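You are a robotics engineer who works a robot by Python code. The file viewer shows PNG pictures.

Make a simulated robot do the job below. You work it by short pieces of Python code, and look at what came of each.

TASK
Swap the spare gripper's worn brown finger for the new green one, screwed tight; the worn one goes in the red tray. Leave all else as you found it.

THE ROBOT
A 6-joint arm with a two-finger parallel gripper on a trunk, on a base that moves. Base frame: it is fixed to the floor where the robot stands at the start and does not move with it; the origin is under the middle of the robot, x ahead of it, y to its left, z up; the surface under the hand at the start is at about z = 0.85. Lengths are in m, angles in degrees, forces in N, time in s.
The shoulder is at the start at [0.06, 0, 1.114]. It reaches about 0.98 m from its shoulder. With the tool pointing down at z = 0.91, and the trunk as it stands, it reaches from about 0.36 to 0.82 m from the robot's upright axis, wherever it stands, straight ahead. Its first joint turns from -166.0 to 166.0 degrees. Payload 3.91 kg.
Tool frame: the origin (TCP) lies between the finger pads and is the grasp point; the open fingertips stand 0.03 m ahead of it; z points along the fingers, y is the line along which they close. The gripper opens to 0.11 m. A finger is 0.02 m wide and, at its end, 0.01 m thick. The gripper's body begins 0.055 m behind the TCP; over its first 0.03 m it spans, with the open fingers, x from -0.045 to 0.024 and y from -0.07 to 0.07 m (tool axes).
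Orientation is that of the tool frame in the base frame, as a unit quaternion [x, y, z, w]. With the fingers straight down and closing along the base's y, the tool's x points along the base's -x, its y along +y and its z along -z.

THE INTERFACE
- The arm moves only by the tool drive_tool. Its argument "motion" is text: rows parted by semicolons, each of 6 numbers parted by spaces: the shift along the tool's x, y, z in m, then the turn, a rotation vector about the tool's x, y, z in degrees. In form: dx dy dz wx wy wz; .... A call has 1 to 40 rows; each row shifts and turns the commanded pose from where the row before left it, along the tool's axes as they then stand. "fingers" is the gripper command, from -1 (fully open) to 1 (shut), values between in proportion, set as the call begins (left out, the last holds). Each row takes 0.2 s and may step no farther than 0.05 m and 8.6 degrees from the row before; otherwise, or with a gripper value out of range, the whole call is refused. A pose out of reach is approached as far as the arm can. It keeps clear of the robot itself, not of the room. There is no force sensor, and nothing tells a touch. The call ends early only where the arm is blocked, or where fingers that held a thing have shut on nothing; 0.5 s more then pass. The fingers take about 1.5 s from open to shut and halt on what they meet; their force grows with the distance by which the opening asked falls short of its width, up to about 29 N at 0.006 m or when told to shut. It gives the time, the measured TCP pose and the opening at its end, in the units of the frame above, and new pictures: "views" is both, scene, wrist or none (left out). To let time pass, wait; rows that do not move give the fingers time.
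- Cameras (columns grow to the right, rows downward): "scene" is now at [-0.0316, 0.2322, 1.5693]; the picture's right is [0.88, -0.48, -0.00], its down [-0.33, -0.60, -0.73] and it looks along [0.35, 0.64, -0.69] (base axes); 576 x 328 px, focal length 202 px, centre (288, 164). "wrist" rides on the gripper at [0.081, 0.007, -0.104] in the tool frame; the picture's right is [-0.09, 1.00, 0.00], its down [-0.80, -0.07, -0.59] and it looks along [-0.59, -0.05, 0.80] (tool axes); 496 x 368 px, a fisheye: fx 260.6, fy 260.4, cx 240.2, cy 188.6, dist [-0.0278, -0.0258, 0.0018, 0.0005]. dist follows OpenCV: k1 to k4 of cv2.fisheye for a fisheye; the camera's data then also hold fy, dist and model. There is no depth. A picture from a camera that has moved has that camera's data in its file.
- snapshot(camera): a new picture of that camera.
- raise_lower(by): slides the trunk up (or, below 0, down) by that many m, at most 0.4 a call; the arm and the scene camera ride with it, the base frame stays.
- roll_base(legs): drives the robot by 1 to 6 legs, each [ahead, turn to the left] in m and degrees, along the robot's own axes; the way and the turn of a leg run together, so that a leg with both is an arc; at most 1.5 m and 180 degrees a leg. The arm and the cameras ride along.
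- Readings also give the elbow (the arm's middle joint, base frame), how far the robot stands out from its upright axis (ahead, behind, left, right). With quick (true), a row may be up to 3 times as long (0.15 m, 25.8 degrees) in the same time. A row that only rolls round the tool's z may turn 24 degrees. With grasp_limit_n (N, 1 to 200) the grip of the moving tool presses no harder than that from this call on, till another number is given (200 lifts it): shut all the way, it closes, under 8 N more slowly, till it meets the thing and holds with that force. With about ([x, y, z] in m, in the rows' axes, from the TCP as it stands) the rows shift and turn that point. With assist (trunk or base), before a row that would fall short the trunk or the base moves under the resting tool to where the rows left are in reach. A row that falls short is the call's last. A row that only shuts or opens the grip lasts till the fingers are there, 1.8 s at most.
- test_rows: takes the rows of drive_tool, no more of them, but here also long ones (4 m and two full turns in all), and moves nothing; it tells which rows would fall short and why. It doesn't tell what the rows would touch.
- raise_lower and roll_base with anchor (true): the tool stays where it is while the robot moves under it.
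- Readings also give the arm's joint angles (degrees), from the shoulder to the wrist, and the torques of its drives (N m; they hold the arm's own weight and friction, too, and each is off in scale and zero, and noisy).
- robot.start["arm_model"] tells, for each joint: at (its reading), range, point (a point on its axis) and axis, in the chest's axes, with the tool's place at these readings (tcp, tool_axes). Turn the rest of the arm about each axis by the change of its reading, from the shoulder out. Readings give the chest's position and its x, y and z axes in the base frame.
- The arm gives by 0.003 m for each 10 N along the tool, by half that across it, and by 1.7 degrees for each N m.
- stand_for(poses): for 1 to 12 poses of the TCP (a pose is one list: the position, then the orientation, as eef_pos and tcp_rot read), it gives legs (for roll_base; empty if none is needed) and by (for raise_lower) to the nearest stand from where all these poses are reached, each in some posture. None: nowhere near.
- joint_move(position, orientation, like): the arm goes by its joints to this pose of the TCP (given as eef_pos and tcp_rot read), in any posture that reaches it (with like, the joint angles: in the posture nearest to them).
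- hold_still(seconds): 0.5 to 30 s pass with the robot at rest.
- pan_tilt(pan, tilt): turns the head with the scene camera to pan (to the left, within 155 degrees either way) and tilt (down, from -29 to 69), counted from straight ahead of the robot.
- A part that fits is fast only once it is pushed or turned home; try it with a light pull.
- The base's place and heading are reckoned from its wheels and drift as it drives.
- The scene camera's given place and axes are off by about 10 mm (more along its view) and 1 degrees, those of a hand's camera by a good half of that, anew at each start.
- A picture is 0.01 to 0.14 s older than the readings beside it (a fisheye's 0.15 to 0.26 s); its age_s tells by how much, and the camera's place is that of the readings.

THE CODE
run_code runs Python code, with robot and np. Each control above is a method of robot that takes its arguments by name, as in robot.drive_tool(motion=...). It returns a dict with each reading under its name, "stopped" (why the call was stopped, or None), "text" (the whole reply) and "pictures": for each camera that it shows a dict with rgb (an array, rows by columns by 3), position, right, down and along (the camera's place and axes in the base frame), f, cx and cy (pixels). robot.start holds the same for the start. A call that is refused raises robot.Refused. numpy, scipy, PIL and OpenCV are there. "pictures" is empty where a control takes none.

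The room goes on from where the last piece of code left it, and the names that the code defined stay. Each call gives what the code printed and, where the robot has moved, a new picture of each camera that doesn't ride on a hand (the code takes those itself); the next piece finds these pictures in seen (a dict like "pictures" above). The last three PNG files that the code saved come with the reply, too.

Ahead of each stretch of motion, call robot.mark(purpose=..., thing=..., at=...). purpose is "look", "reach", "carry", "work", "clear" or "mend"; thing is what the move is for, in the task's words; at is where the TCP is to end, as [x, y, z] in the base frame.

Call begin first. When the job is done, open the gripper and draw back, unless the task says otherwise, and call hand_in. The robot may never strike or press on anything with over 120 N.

Request:
begin()

```text
The code runs in /workdir/runs/start0.
clock: 0.0
eef_pos: [0.4748, 0.1474, 1.2099]
tcp_rot: [0.0, 1.0, 0.0, -0.001]
gripper_width: 0.1101
joint angles: [-19.6, 5.9, 0.0, 104.4, 0.0, 69.7, 19.6]
joint torques: [-1.7, -10.93, -0.43, -8.54, -0.04, 0.05, 0.07]
elbow: [0.1323, 0.0295, 1.5089]
trunk travel left (down, up): [-0.539, 0.071]
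robot x, y, heading: [0.0016, 0.0006, -0.1]
stands out: [0.523, 0.26, 0.281, 0.263]
chest position: [0.0016, -0.0003, 1.1143]
chest axes: [[1.0, 0.0, -0.0001], [0.0, 1.0, 0.0], [0.0001, 0.0, 1.0]]
head pan, tilt: [61.4, 43.5]
at 0 s; pictures: scene
```

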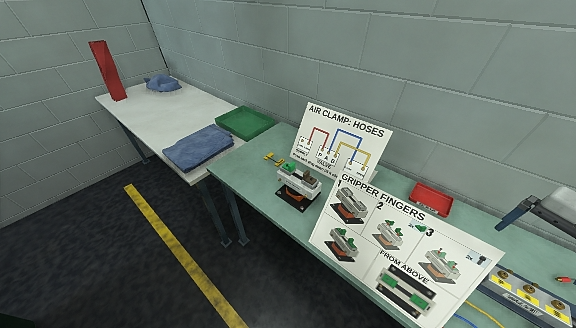

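```python
import numpy as np, cv2
from PIL import Image
print({k:(v if k!='pictures' else None) for k,v in robot.start.items()})
s=robot.snapshot(camera='scene'); w=robot.snapshot(camera='wrist')
def info(p): return {k:v for k,v in p.items() if k!='rgb'}
print(info(s['pictures']['scene'])); print(info(w['pictures']['wrist']))
def save(p,name,sc=3,box=None):
    a=p['rgb'] if isinstance(p,dict) else p
    im=Image.fromarray(np.asarray(a).astype(np.uint8))
    if box: im=im.crop(box)
    im=im.resize((int(im.width*sc),int(im.height*sc)),Image.LANCZOS); im.save(name)
save(s['pictures']['scene'],'s.png',3); save(w['pictures']['wrist'],'w.png',2.5)
save(s['pictures']['scene'],'s2.png',5,(250,130,520,328))
```

```text
{'stopped': None, 'text': 'clock: 0.0\neef_pos: [0.4748, 0.1474, 1.2099]\ntcp_rot: [0.0, 1.0, 0.0, -0.001]\ngripper_width: 0.1101\njoint angles: [-19.6, 5.9, 0.0, 104.4, 0.0, 69.7, 19.6]\njoint torques: [-1.7, -10.93, -0.43, -8.54, -0.04, 0.05, 0.07]\nelbow: [0.1323, 0.0295, 1.5089]\ntrunk travel left (down, up): [-0.539, 0.071]\nrobot x, y, heading: [0.0016, 0.0006, -0.1]\nstands out: [0.523, 0.26, 0.281, 0.263]\nchest position: [0.0016, -0.0003, 1.1143]\nchest axes: [[1.0, 0.0, -0.0001], [0.0, 1.0, 0.0], [0.0001, 0.0, 1.0]]\nhead pan, tilt: [61.4, 43.5]', 'clock': 0.0, 'eef_pos': [0.4748, 0.1474, 1.2099], 'tcp_rot': [0.0, 1.0, 0.0, -0.001], 'gripper_width': 0.1101, 'joint angles': [-19.6, 5.9, 0.0, 104.4, 0.0, 69.7, 19.6], 'joint torques': [-1.7, -10.93, -0.43, -8.54, -0.04, 0.05, 0.07], 'elbow': [0.1323, 0.0295, 1.5089], 'trunk travel left (down, up)': [-0.539, 0.071], 'robot x, y, heading': [0.0016, 0.0006, -0.1], 'stands out': [0.523, 0.26, 0.281, 0.263], 'chest position': [0.0016, -0.0003, 1.1143], 'chest axes': [[1.0, 0.0, -0.0001], [0.0, 1.0, 0.0], [0.0001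, 0.0, 1.0]], 'head pan, tilt': [61.4, 43.5], 'pictures': None, 'arm_model': {'at': [-19.65, 5.94, 0.0, 104.37, 0.0, 69.68, 19.64], 'range': [[-164.0, 164.0], [-84.0, 118.0], [0.0, 0.0], [2.0, 147.0], [-164.0, 164.0], [-115.0, 115.0], [-172.0, 172.0]], 'point': [[0.0599, 0.0, -0.1598], [0.0599, 0.0, 0.0002], [0.0716, 0.0041, 0.1195], [0.1343, 0.0265, 0.3941], [0.2512, 0.0683, 0.3884], [0.4734, 0.1476, 0.3011], [0.4735, 0.1476, 0.2311]], 'axis': [[0.0001, 0.0, -1.0], [-0.3363, 0.9418, 0.0], [0.0, 0.0, 0.0], [-0.3363, 0.9418, 0.0], [0.8832, 0.3153, -0.3472], [-0.3363, 0.9418, 0.0], [0.0002, 0.0001, -1.0]], 'slides': [False, False, False, False, False, False, False], 'tcp': [0.4735, 0.1476, 0.0961], 'tool_axes': [[-1.0, -0.0002, -0.0002], [-0.0002, 1.0, 0.0001], [0.0002, 0.0001, -1.0]]}}
{'position': array([-0.0316,  0.2322,  1.5693]), 'right': array([ 8.780e-01, -4.787e-01, -1.000e-04]), 'down': array([-0.3294, -0.604 , -0.7257]), 'along': array([ 0.3474,  0.6372, -0.688 ]), 'f': 201.7, 'cx': 288.0, 'cy': 164.0, 'age_s': 0.027}
{'position': array([0.3936, 0.1542, 1.3132]), 'right': array([8.720e-02, 9.962e-01, 3.000e-04]), 'down': array([ 0.8004, -0.0702,  0.5954]), 'along': array([ 0.5931, -0.0517, -0.8035]), 'f': 260.6, 'cx': 240.2, 'cy': 188.6, 'fy': 260.4, 'dist': array([-0.0278, -0.0258,  0.0018,  0.0005]), 'model': 'fisheye', 'age_s': 0.224}
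at 0 s; pictures: s.png, w.png, s2.png
```

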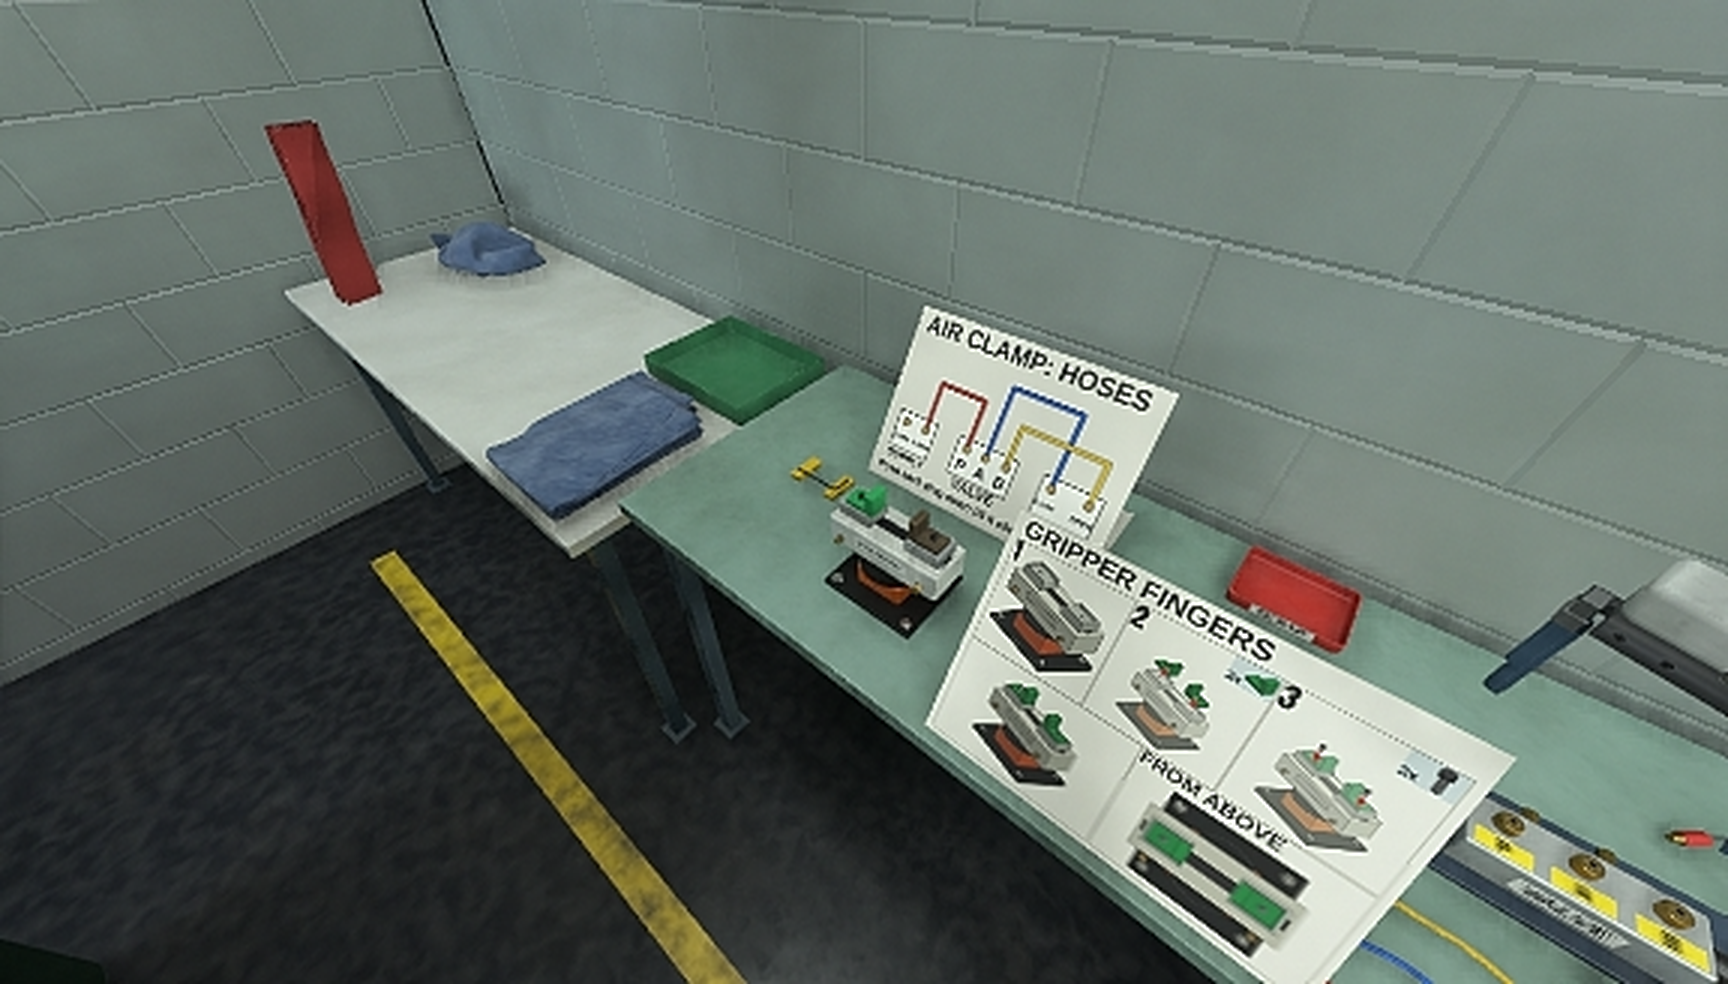

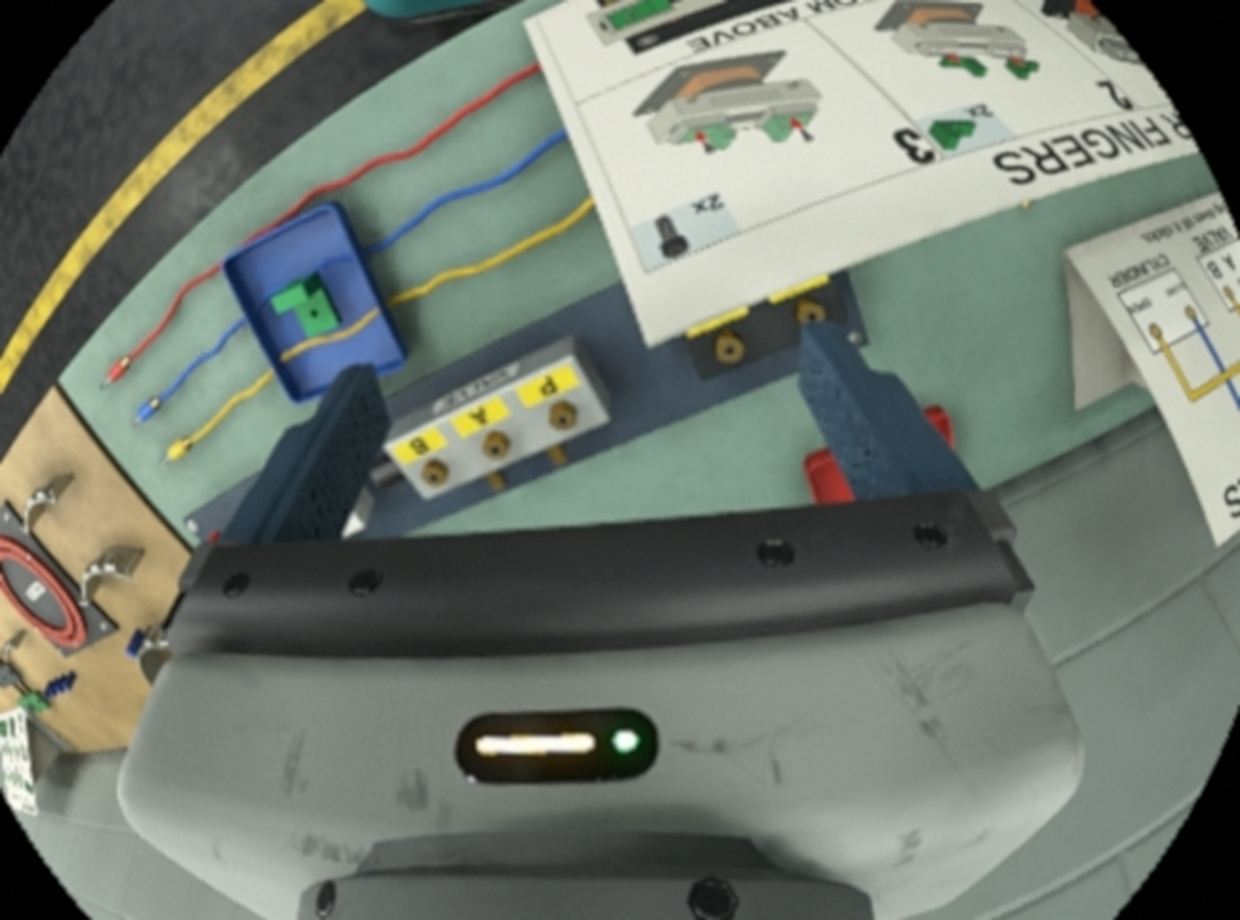

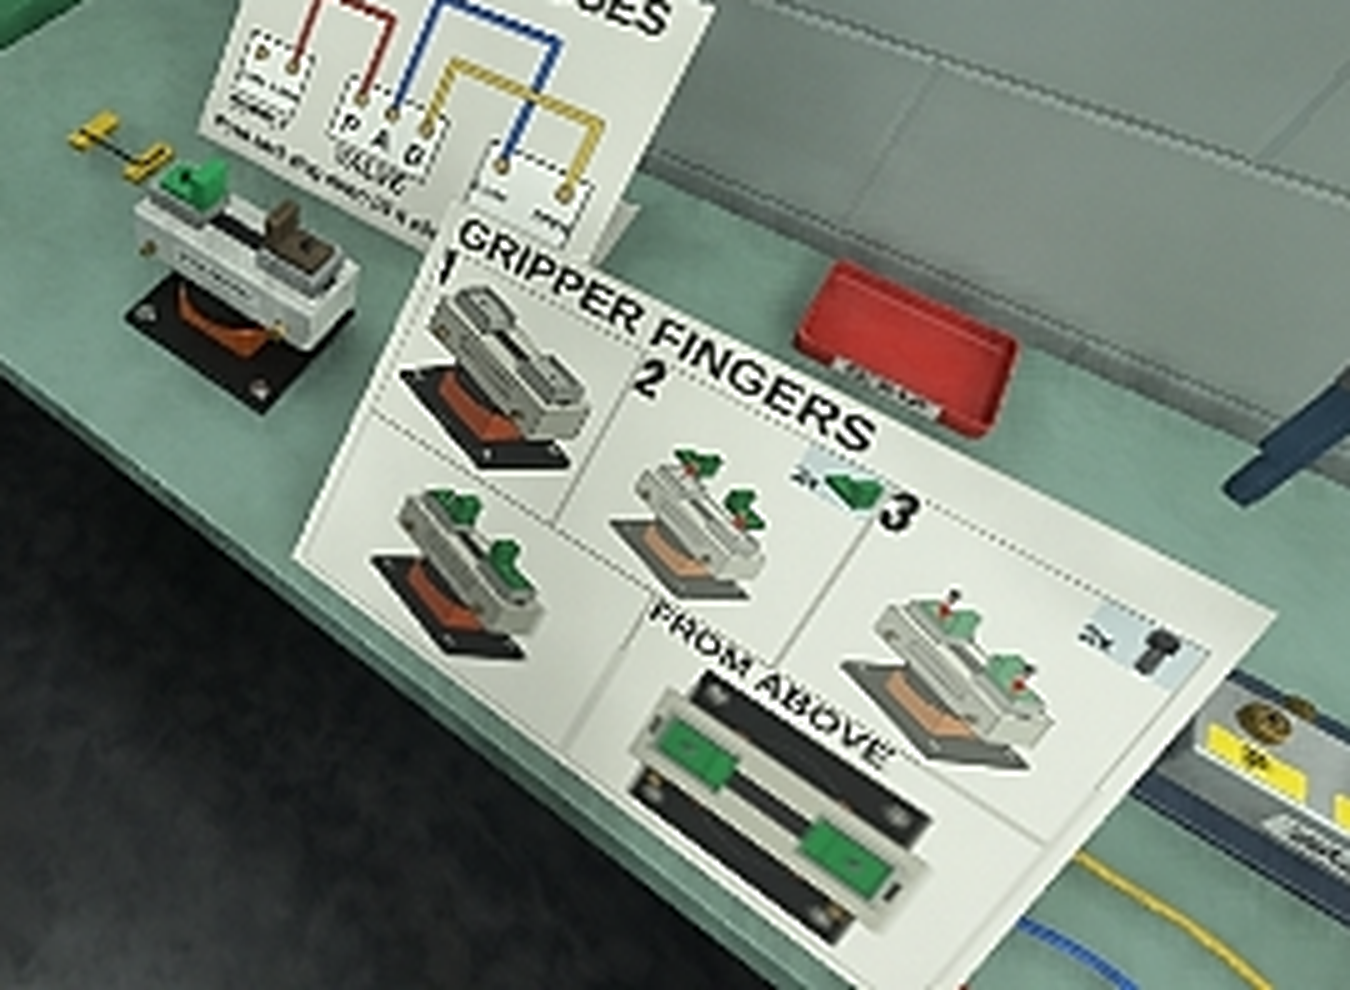

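```python
from scipy.spatial.transform import Rotation as R
def ray(p,u,v):
    if p.get('model')=='fisheye':
        K=np.array([[p['f'],0,p['cx']],[0,p['fy'],p['cy']],[0,0,1]],float)
        x,y=cv2.fisheye.undistortPoints(np.array([[[u,v]]],float),K,np.array(p['dist'],float))[0,0]
    else:
        x=(u-p['cx'])/p['f']; y=(v-p['cy'])/p['f']
    d=np.array(p['along'])+x*np.array(p['right'])+y*np.array(p['down'])
    return np.array(p['position']),d/np.linalg.norm(d)
def onz(p,u,v,z):
    o,d=ray(p,u,v); return o+d*(z-o[2])/d[2]
def proj(p,X):
    X=np.atleast_2d(np.array(X,float))-p['position']
    c=np.stack([X@p['right'],X@p['down'],X@p['along']],1)
    if p.get('model')=='fisheye':
        r=np.hypot(c[:,0],c[:,1]); th=np.arctan2(r,c[:,2]); k=p['dist']
        td=th*(1+k[0]*th**2+k[1]*th**4+k[2]*th**6+k[3]*th**8)
        return np.stack([p['cx']+p['f']*td*c[:,0]/np.maximum(r,1e-12),p['cy']+p['fy']*td*c[:,1]/np.maximum(r,1e-12)],1)
    return np.stack([p['cx']+p['f']*c[:,0]/c[:,2],p['cy']+p['f']*c[:,1]/c[:,2]],1)
def tri(obs):
    A=np.zeros((3,3));b=np.zeros(3)
    for p,u,v in obs:
        o,d=ray(p,u,v);M=np.eye(3)-np.outer(d,d);A+=M;b+=M@o
    X=np.linalg.solve(A,b)
    return X,[np.round(proj(p,X)[0]-[u,v],1) for p,u,v in obs]
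np.set_printoptions(precision=4,suppress=True)
S0=s['pictures']['scene'];W0=w['pictures']['wrist']
for n,(u,v,z) in dict(benchcorner=(622,508,.85),benchedge=(1215,980,.85),benchback=(843,366,.85),back2=(1724,750,.85),plateL=(825,580,.855),plateF=(908,638,.855),key=(805,468,.86),key2=(838,487,.86),brown=(930,540,.95),green=(865,503,.95),red=(1295,600,.86),plac1=(927,724,.85),placTL=(1030,507,1.1),placTR=(1516,757,1.1),p2BL=(868,468,.85)).items():
    print(n,onz(S0,u/3,v/3,z))
for n,(u,v,z) in dict(green=(310,305,.87),placBR=(525,20,.85),edge=(58,385,.85),edge2=(500,15,.85)).items():
    print(n,onz(W0,u/2.5,v/2.5,z))
print(tri([(S0,1516/3,757/3),(W0,647/2.5,346/2.5)]))
print(tri([(S0,1510/3,820/3),(W0,563/2.5,415/2.5)]))
```

```text
benchcorner [-0.0443  1.0588  0.85  ]
benchedge [0.3023 0.1601 0.85  ]
benchback [0.4849 1.2767 0.85  ]
back2 [1.0174 0.0154 0.85  ]
plateL [0.1871 0.7545 0.855 ]
plateF [0.243  0.6101 0.855 ]
key [0.2641 0.9938 0.86  ]
key2 [0.2933 0.9215 0.86  ]
brown [0.3148 0.6783 0.95  ]
green [0.2712 0.7846 0.95  ]
red [0.7613 0.3957 0.86  ]
plac1 [0.201  0.4971 0.85  ]
placTL [0.354  0.5585 1.1   ]
placTR [0.5045 0.1654 1.1   ]
p2BL [0.3681 0.9502 0.85  ]
green [ 0.5405 -0.0851  0.87  ]
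placBR [0.3551 0.1068 0.85  ]
edge [ 0.5652 -0.4599  0.85  ]
edge2 [0.3485 0.0904 0.85  ]
(array([0.4925, 0.1643, 1.1095]), [array([1. , 1.2]), array([3. , 0.7])])
(array([0.6321, 0.1091, 0.9201]), [array([0.8, 0.8]), array([1.3, 0. ])])
at 0 s; pictures: none, as the robot has not moved
```

```python
save(S0,'s2.png',14,(255,140,335,220))
robot.mark(purpose='look',thing='new green finger in the blue tray',at=robot.start['eef_pos'])
r=robot.pan_tilt(pan=-15,tilt=50)
S1=r['pictures']['scene'];print(info(S1));print(r['text'])
save(S1,'s.png',3)
```

```text
{'position': array([0.0075, 0.1277, 1.5592]), 'right': array([-0.2586, -0.966 ,  0.0001]), 'down': array([-0.7393,  0.1979, -0.6436]), 'along': array([ 0.6217, -0.1665, -0.7653]), 'f': 201.7, 'cx': 288.0, 'cy': 164.0, 'age_s': 0.026}
clock: 1.9
eef_pos: [0.4748, 0.1474, 1.2099]
tcp_rot: [0.0, 1.0, 0.0, -0.001]
gripper_width: 0.1101
joint angles: [-19.6, 5.9, 0.0, 104.4, 0.0, 69.7, 19.6]
joint torques: [-1.75, -10.95, -0.4, -8.56, -0.03, 0.04, 0.06]
elbow: [0.1323, 0.0295, 1.5089]
trunk travel left (down, up): [-0.539, 0.071]
robot x, y, heading: [0.0016, 0.0006, -0.1]
stands out: [0.523, 0.26, 0.263, 0.263]
chest position: [0.0016, -0.0003, 1.1143]
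chest axes: [[1.0, 0.0, -0.0001], [0.0, 1.0, 0.0], [0.0001, 0.0, 1.0]]
head pan, tilt: [-15.0, 49.9]
at 2 s; pictures: scene, s2.png, s.png
```

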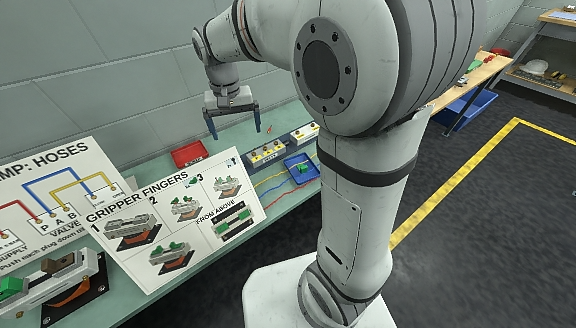

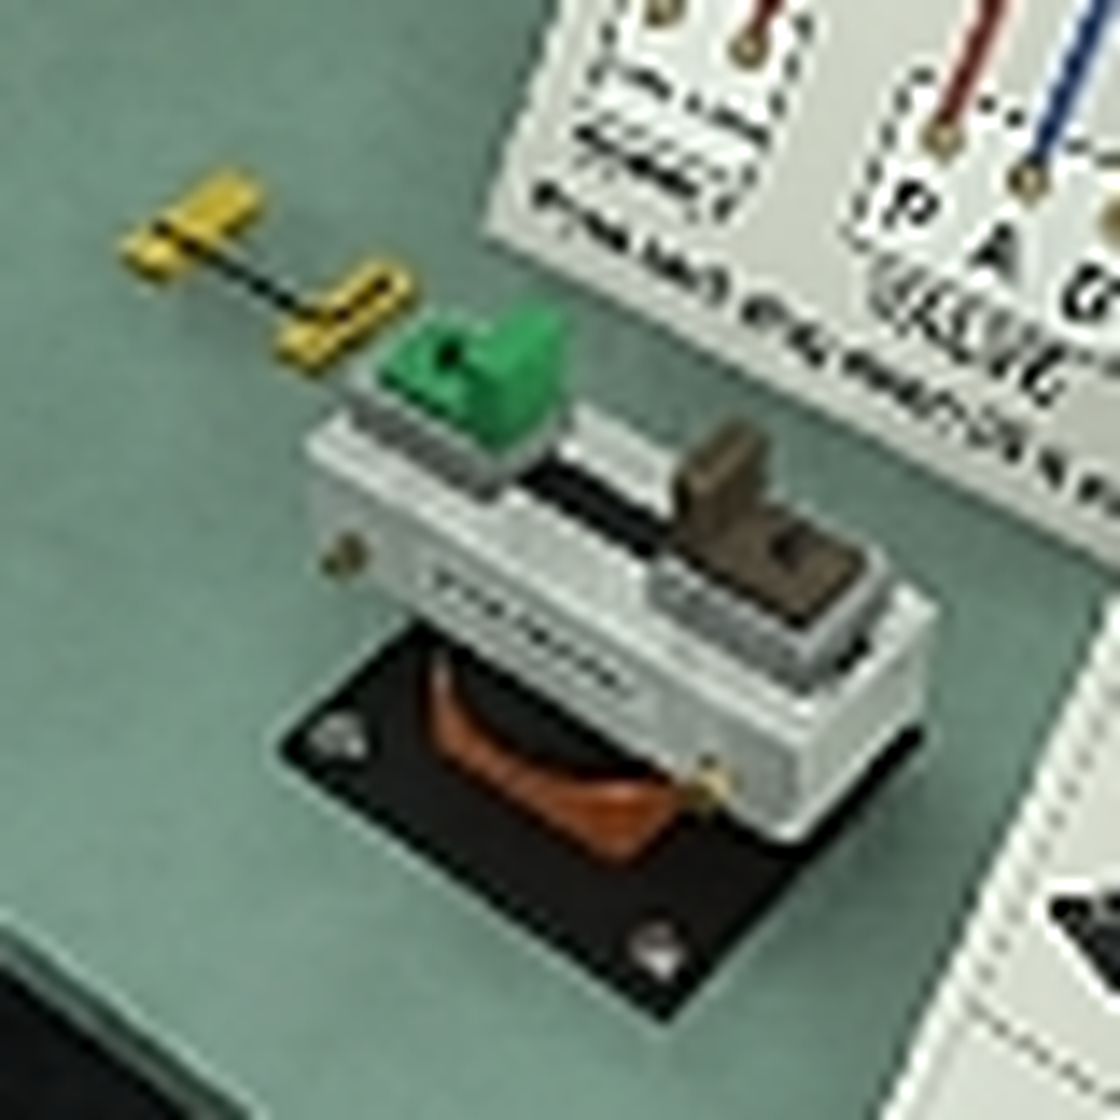

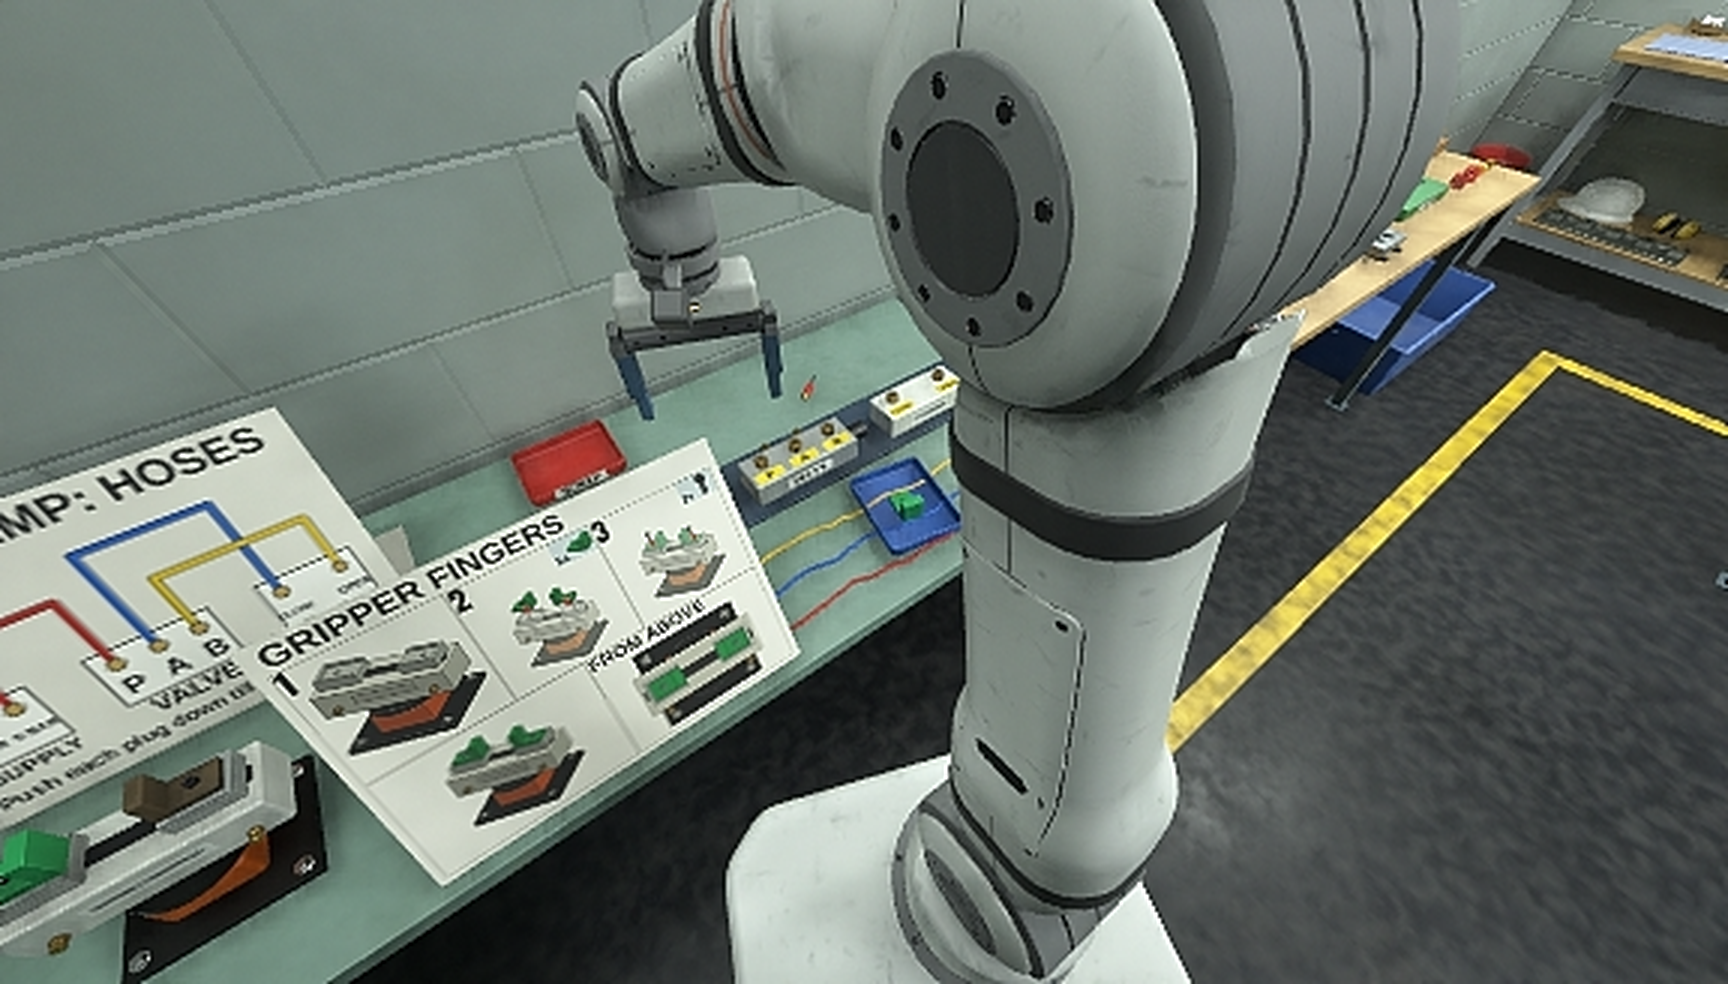

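```python
e=np.array([onz(S0,622/3,508/3,.85),onz(S0,1215/3,980/3,.85),onz(W0,58/2.5,385/2.5,.85),onz(W0,500/2.5,15/2.5,.85),onz(S1,330/3,975/3,.85),onz(S1,960/3,565/3,.85)])
print(e)
d=np.linalg.svd(e[:,:2]-e[:,:2].mean(0))[2][0]; d*=np.sign(d[1]); L=np.array([d[0],d[1],0]);N=np.array([d[1],-d[0],0]);Z=np.array([0,0,1.])
print(N,np.degrees(np.arctan2(N[1],N[0])),e@N)
B=np.stack([N,L,Z],1)
def tob(X): return np.array(X)@B
def frb(n,l,z): return B@np.array([n,l,z])
print('green',tob(tri([(S1,908/3,505/3),(W0,312/2.5,305/2.5)])[0]))
print('placTR',tob(tri([(S1,706/3,438/3),(S0,1516/3,757/3),(W0,647/2.5,346/2.5)])[0]))
for u,v in [(513,455),(602,421),(628,461),(532,502)]: print('red',tob(onz(S1,u/3,v/3,.875)))
for u,v in [(1253,546),(1360,595),(1341,645),(1228,590)]: print('red',tob(onz(S0,u/3,v/3,.875)))
for z in (.3,.4,.5,.6,.7,.8,.9): print(z,onz(S1,770/3,805/3,z),onz(S1,727/3,870/3,z),onz(S1,945/3,758/3,z),onz(S1,1170/3,940/3,z))
for n,(u,v,z) in dict(keyend=(155,228,.87),bend=(325,318,.87),short=(388,283,.87),screw=(787,545,.95),screwg=(450,352,.95),plL=(275,750,.855),plF=(665,1020,.855),plR=(925,735,.855),p2=(485,230,.85)).items():
    print(n,tob(onz(S0,255+u/14,140+v/14,z)))
for u,v in [(927,724)]: print(tob(onz(S0,u/3,v/3,.85)),tob(onz(S1,443/3,885/3,.85)),tob(onz(S1,802/3,652/3,.85)),tob(onz(S0,1030/3,507/3,1.11)))
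save(S1,'s2.png',10,(0,230,130,328))
save(W0,'w.png',10,(80,70,180,170))
```

```text
[[-0.0443  1.0588  0.85  ]
 [ 0.3023  0.1601  0.85  ]
 [ 0.5652 -0.4599  0.85  ]
 [ 0.3485  0.0904  0.85  ]
 [ 0.1515  0.5956  0.85  ]
 [ 0.421  -0.1212  0.85  ]]
[0.9295 0.3687 0.    ] 21.635468277676043 [0.3492 0.34   0.3559 0.3573 0.3605 0.3466]
green [ 0.473  -0.2817  0.853 ]
placTR [ 0.5181 -0.0263  1.109 ]
red [0.9023 0.1665 0.875 ]
red [0.894  0.0266 0.875 ]
red [0.7834 0.0278 0.875 ]
red [0.7891 0.1723 0.875 ]
red [0.9064 0.1637 0.875 ]
red [0.905  0.0215 0.875 ]
red [0.7958 0.026  0.875 ]
red [0.7948 0.1676 0.875 ]
0.3 [0.3279 0.2262 0.3   ] [0.2431 0.3174 0.3   ] [ 0.3223 -0.1231  0.3   ] [-0.0497 -0.3879  0.3   ]
0.4 [0.3025 0.2184 0.4   ] [0.2244 0.3023 0.4   ] [ 0.2973 -0.1032  0.4   ] [-0.0452 -0.347   0.4   ]
0.5 [0.277  0.2106 0.5   ] [0.2057 0.2872 0.5   ] [ 0.2723 -0.0833  0.5   ] [-0.0406 -0.306   0.5   ]
0.6 [0.2516 0.2028 0.6   ] [0.187  0.2722 0.6   ] [ 0.2473 -0.0634  0.6   ] [-0.0361 -0.2651  0.6   ]
0.7 [0.2261 0.1949 0.7   ] [0.1683 0.2571 0.7   ] [ 0.2223 -0.0435  0.7   ] [-0.0315 -0.2241  0.7   ]
0.8 [0.2007 0.1871 0.8   ] [0.1495 0.2421 0.8   ] [ 0.1973 -0.0235  0.8   ] [-0.027  -0.1832  0.8   ]
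0.9 [0.1752 0.1793 0.9   ] [0.1308 0.227  0.9   ] [ 0.1723 -0.0036  0.9   ] [-0.0225 -0.1422  0.9   ]
keyend [0.5949 0.8255 0.87  ]
bend [0.5988 0.7436 0.87  ]
short [0.6276 0.7383 0.87  ]
screw [0.5508 0.514  0.95  ]
screwg [0.5503 0.6436 0.95  ]
plL [0.45   0.6327 0.855 ]
plF [0.4496 0.4775 0.855 ]
plR [0.5875 0.4769 0.855 ]
p2 [0.6908 0.744  0.85  ]
[0.3701 0.3879 0.85  ] [0.3733 0.3982 0.85  ] [ 0.3688 -0.0213  0.85  ] [0.5248 0.3852 1.11  ]
at 2 s; pictures: s2.png, w.png
```

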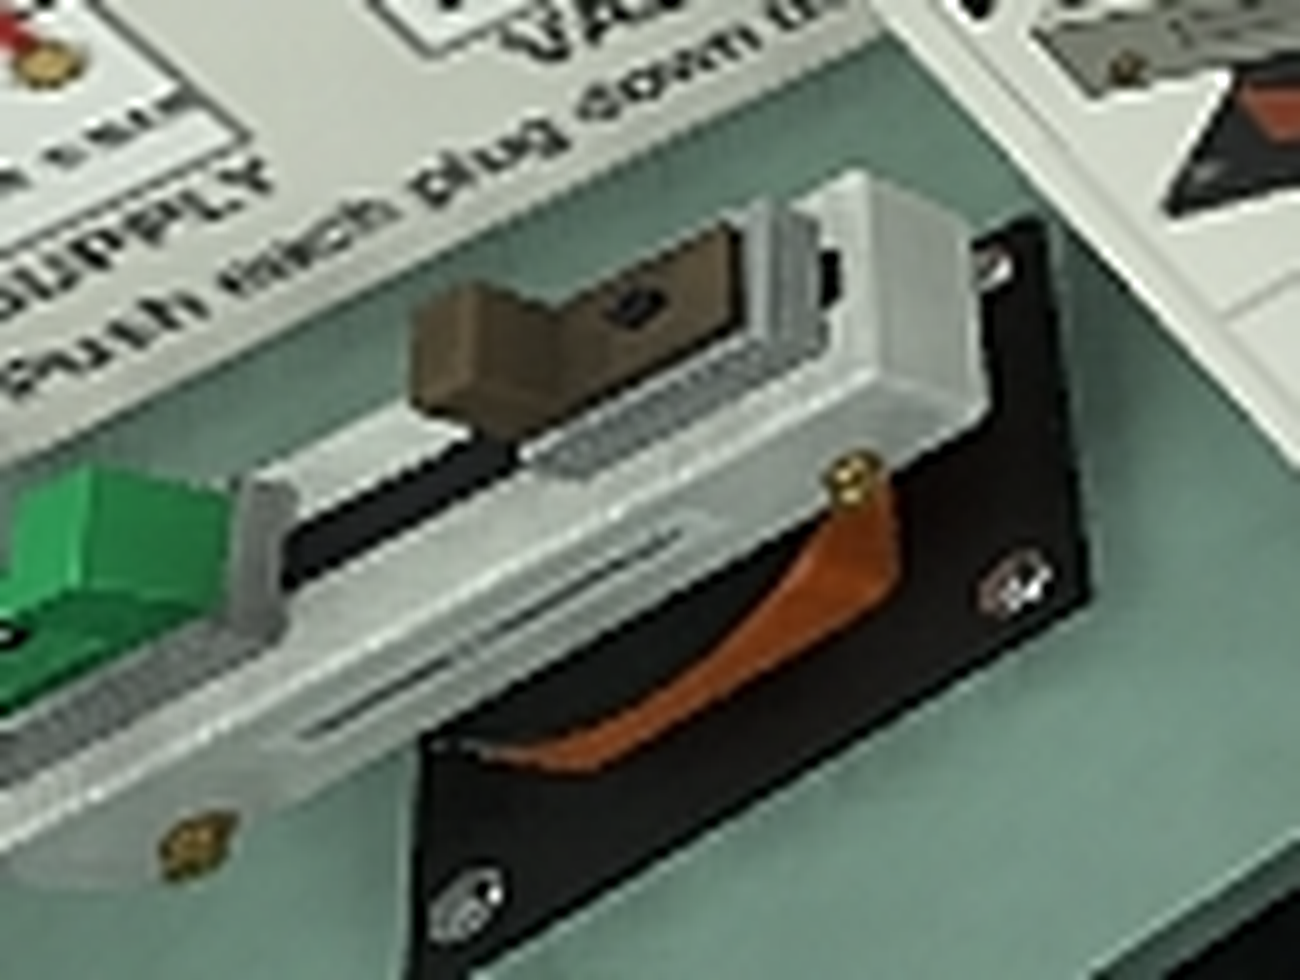

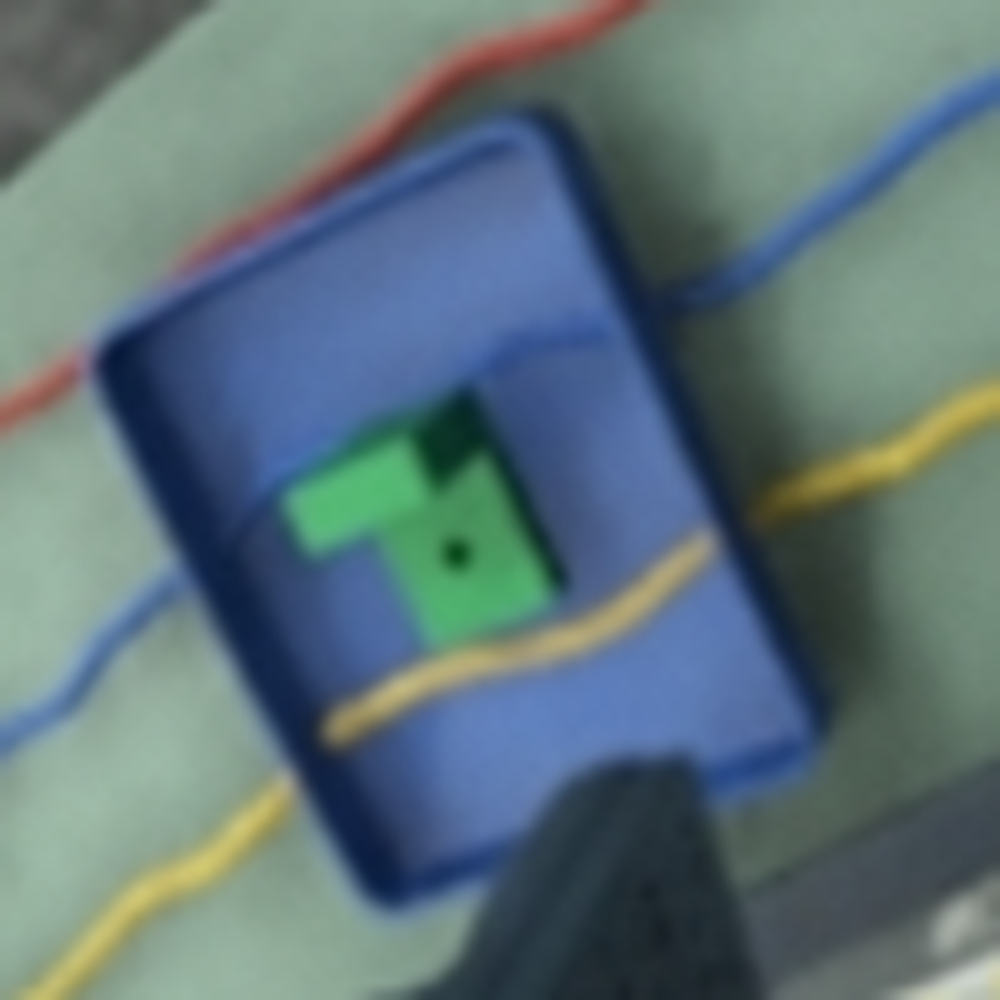

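```python
g=frb(0.025,0.265,0); h=np.degrees(np.arctan2(g[1],g[0])); dist=np.linalg.norm(g); print(h,dist)
hf=38
end=g+R.from_euler('z',hf,degrees=True).apply([0.4748,0.1474,1.21])
robot.mark(purpose='reach',thing='spare gripper',at=end.tolist())
r=robot.roll_base(legs=[[0,h],[dist,0],[0,hf-h]]);print(r['text'])
robot.mark(purpose='look',thing='spare gripper and hex key',at=r['eef_pos'])
r=robot.pan_tilt(pan=8,tilt=48)
S2=r['pictures']['scene'];print(info(S2))
W2=robot.snapshot(camera='wrist')['pictures']['wrist']
save(S2,'s.png',3);save(W2,'w.png',2.5)
print(tob(r['eef_pos']))
```

```text
106.24615651770264 0.2661766330841233
clock: 12.2
eef_pos: [0.217, 0.6722, 1.2099]
tcp_rot: [-0.318, 0.948, 0.0, 0.001]
gripper_width: 0.1101
joint angles: [-19.7, 5.8, 0.0, 104.5, -0.1, 69.6, 19.7]
joint torques: [-2.12, -10.56, -0.43, -8.21, 0.01, -0.05, 0.14]
elbow: [0.0202, 0.3709, 1.5075]
trunk travel left (down, up): [-0.539, 0.071]
robot x, y, heading: [-0.0715, 0.2694, 37.3]
stands out: [0.523, 0.26, 0.263, 0.263]
chest position: [-0.0706, 0.267, 1.1132]
chest axes: [[0.7969, 0.6042, -0.0001], [-0.6042, 0.7969, 0.0001], [0.0001, -0.0001, 1.0]]
head pan, tilt: [-15.0, 49.9]
{'position': array([-0.1606,  0.405 ,  1.5621]), 'right': array([ 0.709 , -0.7052,  0.    ]), 'down': array([-0.5243, -0.5271, -0.6688]), 'along': array([ 0.4717,  0.4741, -0.7435]), 'f': 201.7, 'cx': 288.0, 'cy': 164.0, 'age_s': 0.054}
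[0.4495 0.5451 1.2096]
at 13 s; pictures: scene, s.png, w.png
```

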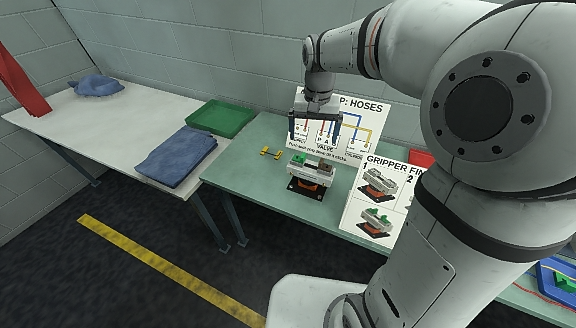

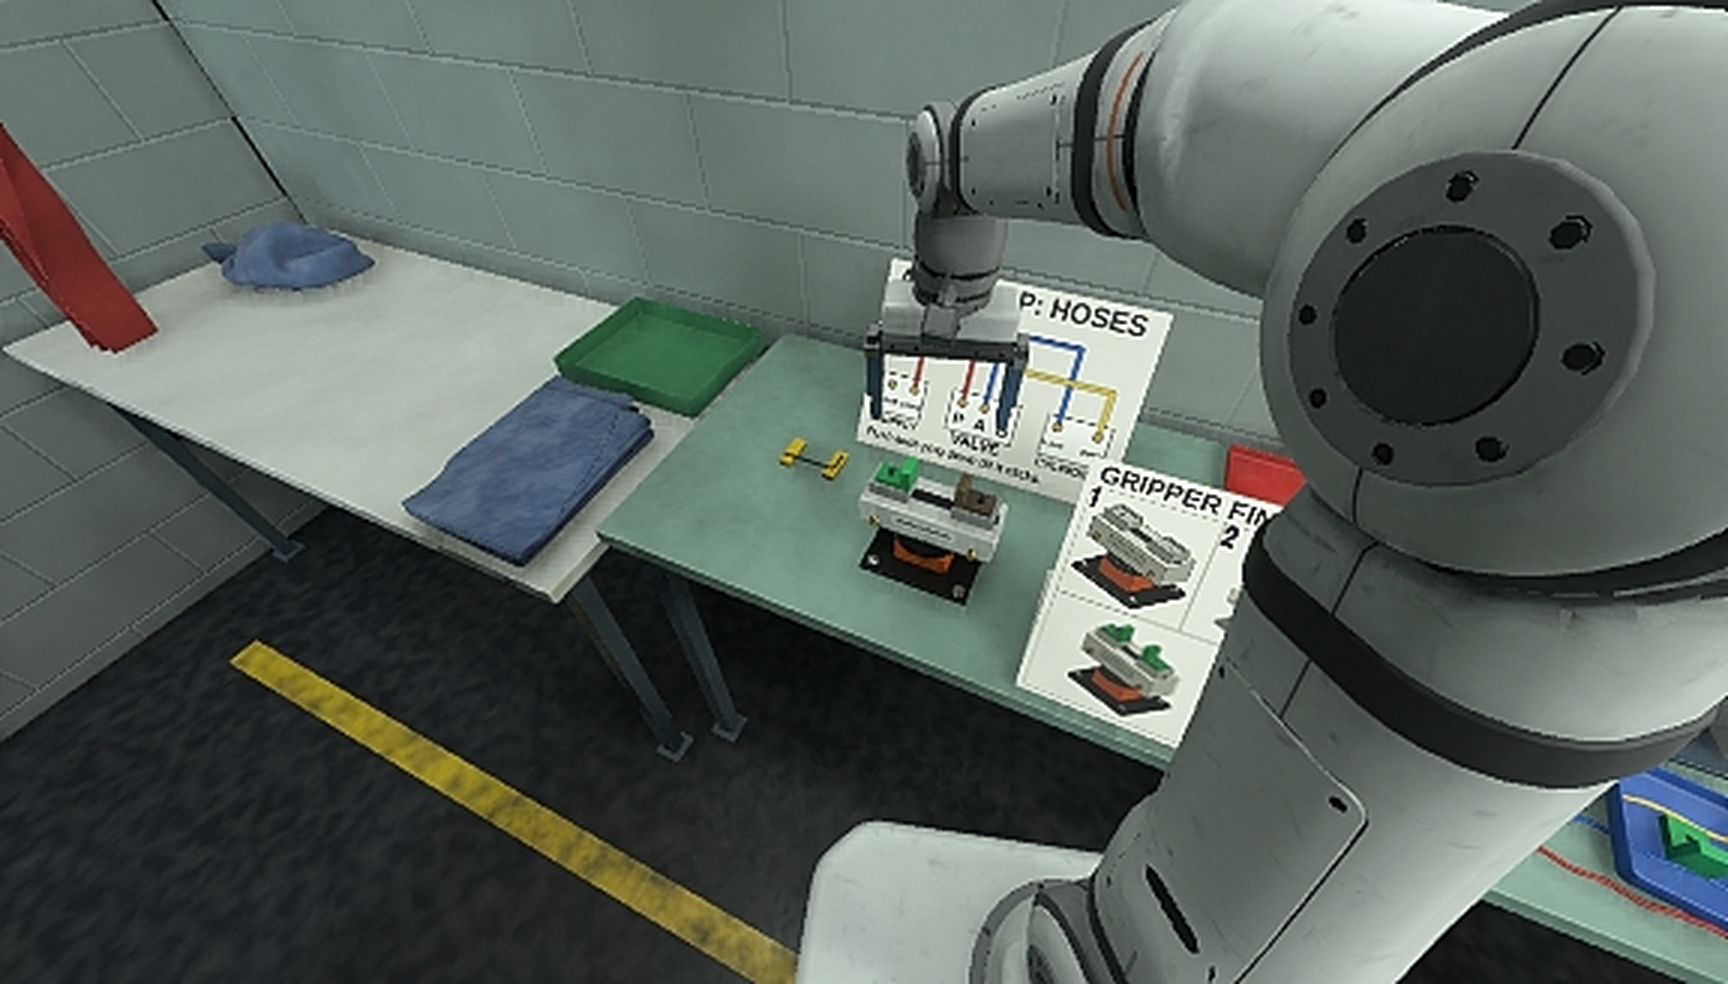

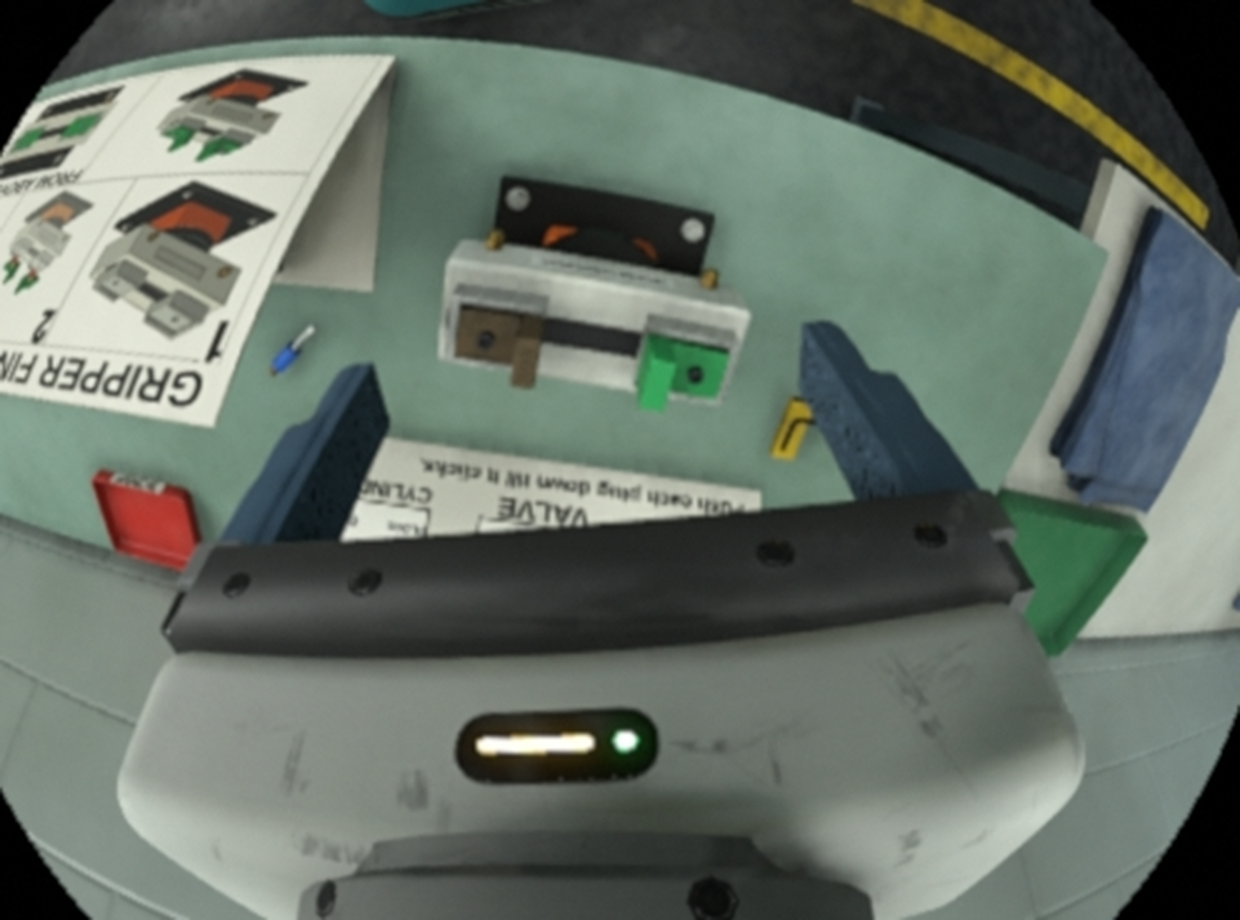

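```python
from PIL import ImageDraw
def zoom(p,box,sc,name,gamma=1.0,pts=None,grid=10,lines=None,interp=Image.BICUBIC):
    a=(255*(np.asarray(p['rgb'],float)/255)**gamma).astype(np.uint8)
    im=Image.fromarray(a).crop(box); im=im.resize((im.width*sc,im.height*sc),interp)
    dr=ImageDraw.Draw(im)
    f=lambda u,v:((u-box[0]+.5)*sc,(v-box[1]+.5)*sc)
    if grid:
        for u in range(-(-box[0]//grid)*grid,box[2],grid):
            x=f(u,0)[0];dr.line([x,0,x,10],fill=(255,0,0));dr.text((x+2,10),str(u),fill=(255,0,0))
        for v in range(-(-box[1]//grid)*grid,box[3],grid):
            y=f(0,v)[1];dr.line([0,y,10,y],fill=(255,0,0));dr.text((12,y-5),str(v),fill=(255,0,0))
    if pts is not None:
        for u,v in pts:
            x,y=f(u,v);dr.ellipse([x-2,y-2,x+2,y+2],fill=(255,0,255))
    if lines is not None:
        for ln in lines: dr.line([f(u,v) for u,v in ln],fill=(255,0,255))
    if name: im.save(name)
    return im
def uz(box,sc,x,y): return (box[0]+x/sc-.5,box[1]+y/sc-.5)
zoom(W2,(170,60,340,195),8,'w.png',.8)
zoom(S2,(255,135,345,205),14,'s.png',.8)
```

```text
at 13 s; pictures: w.png, s.png
```

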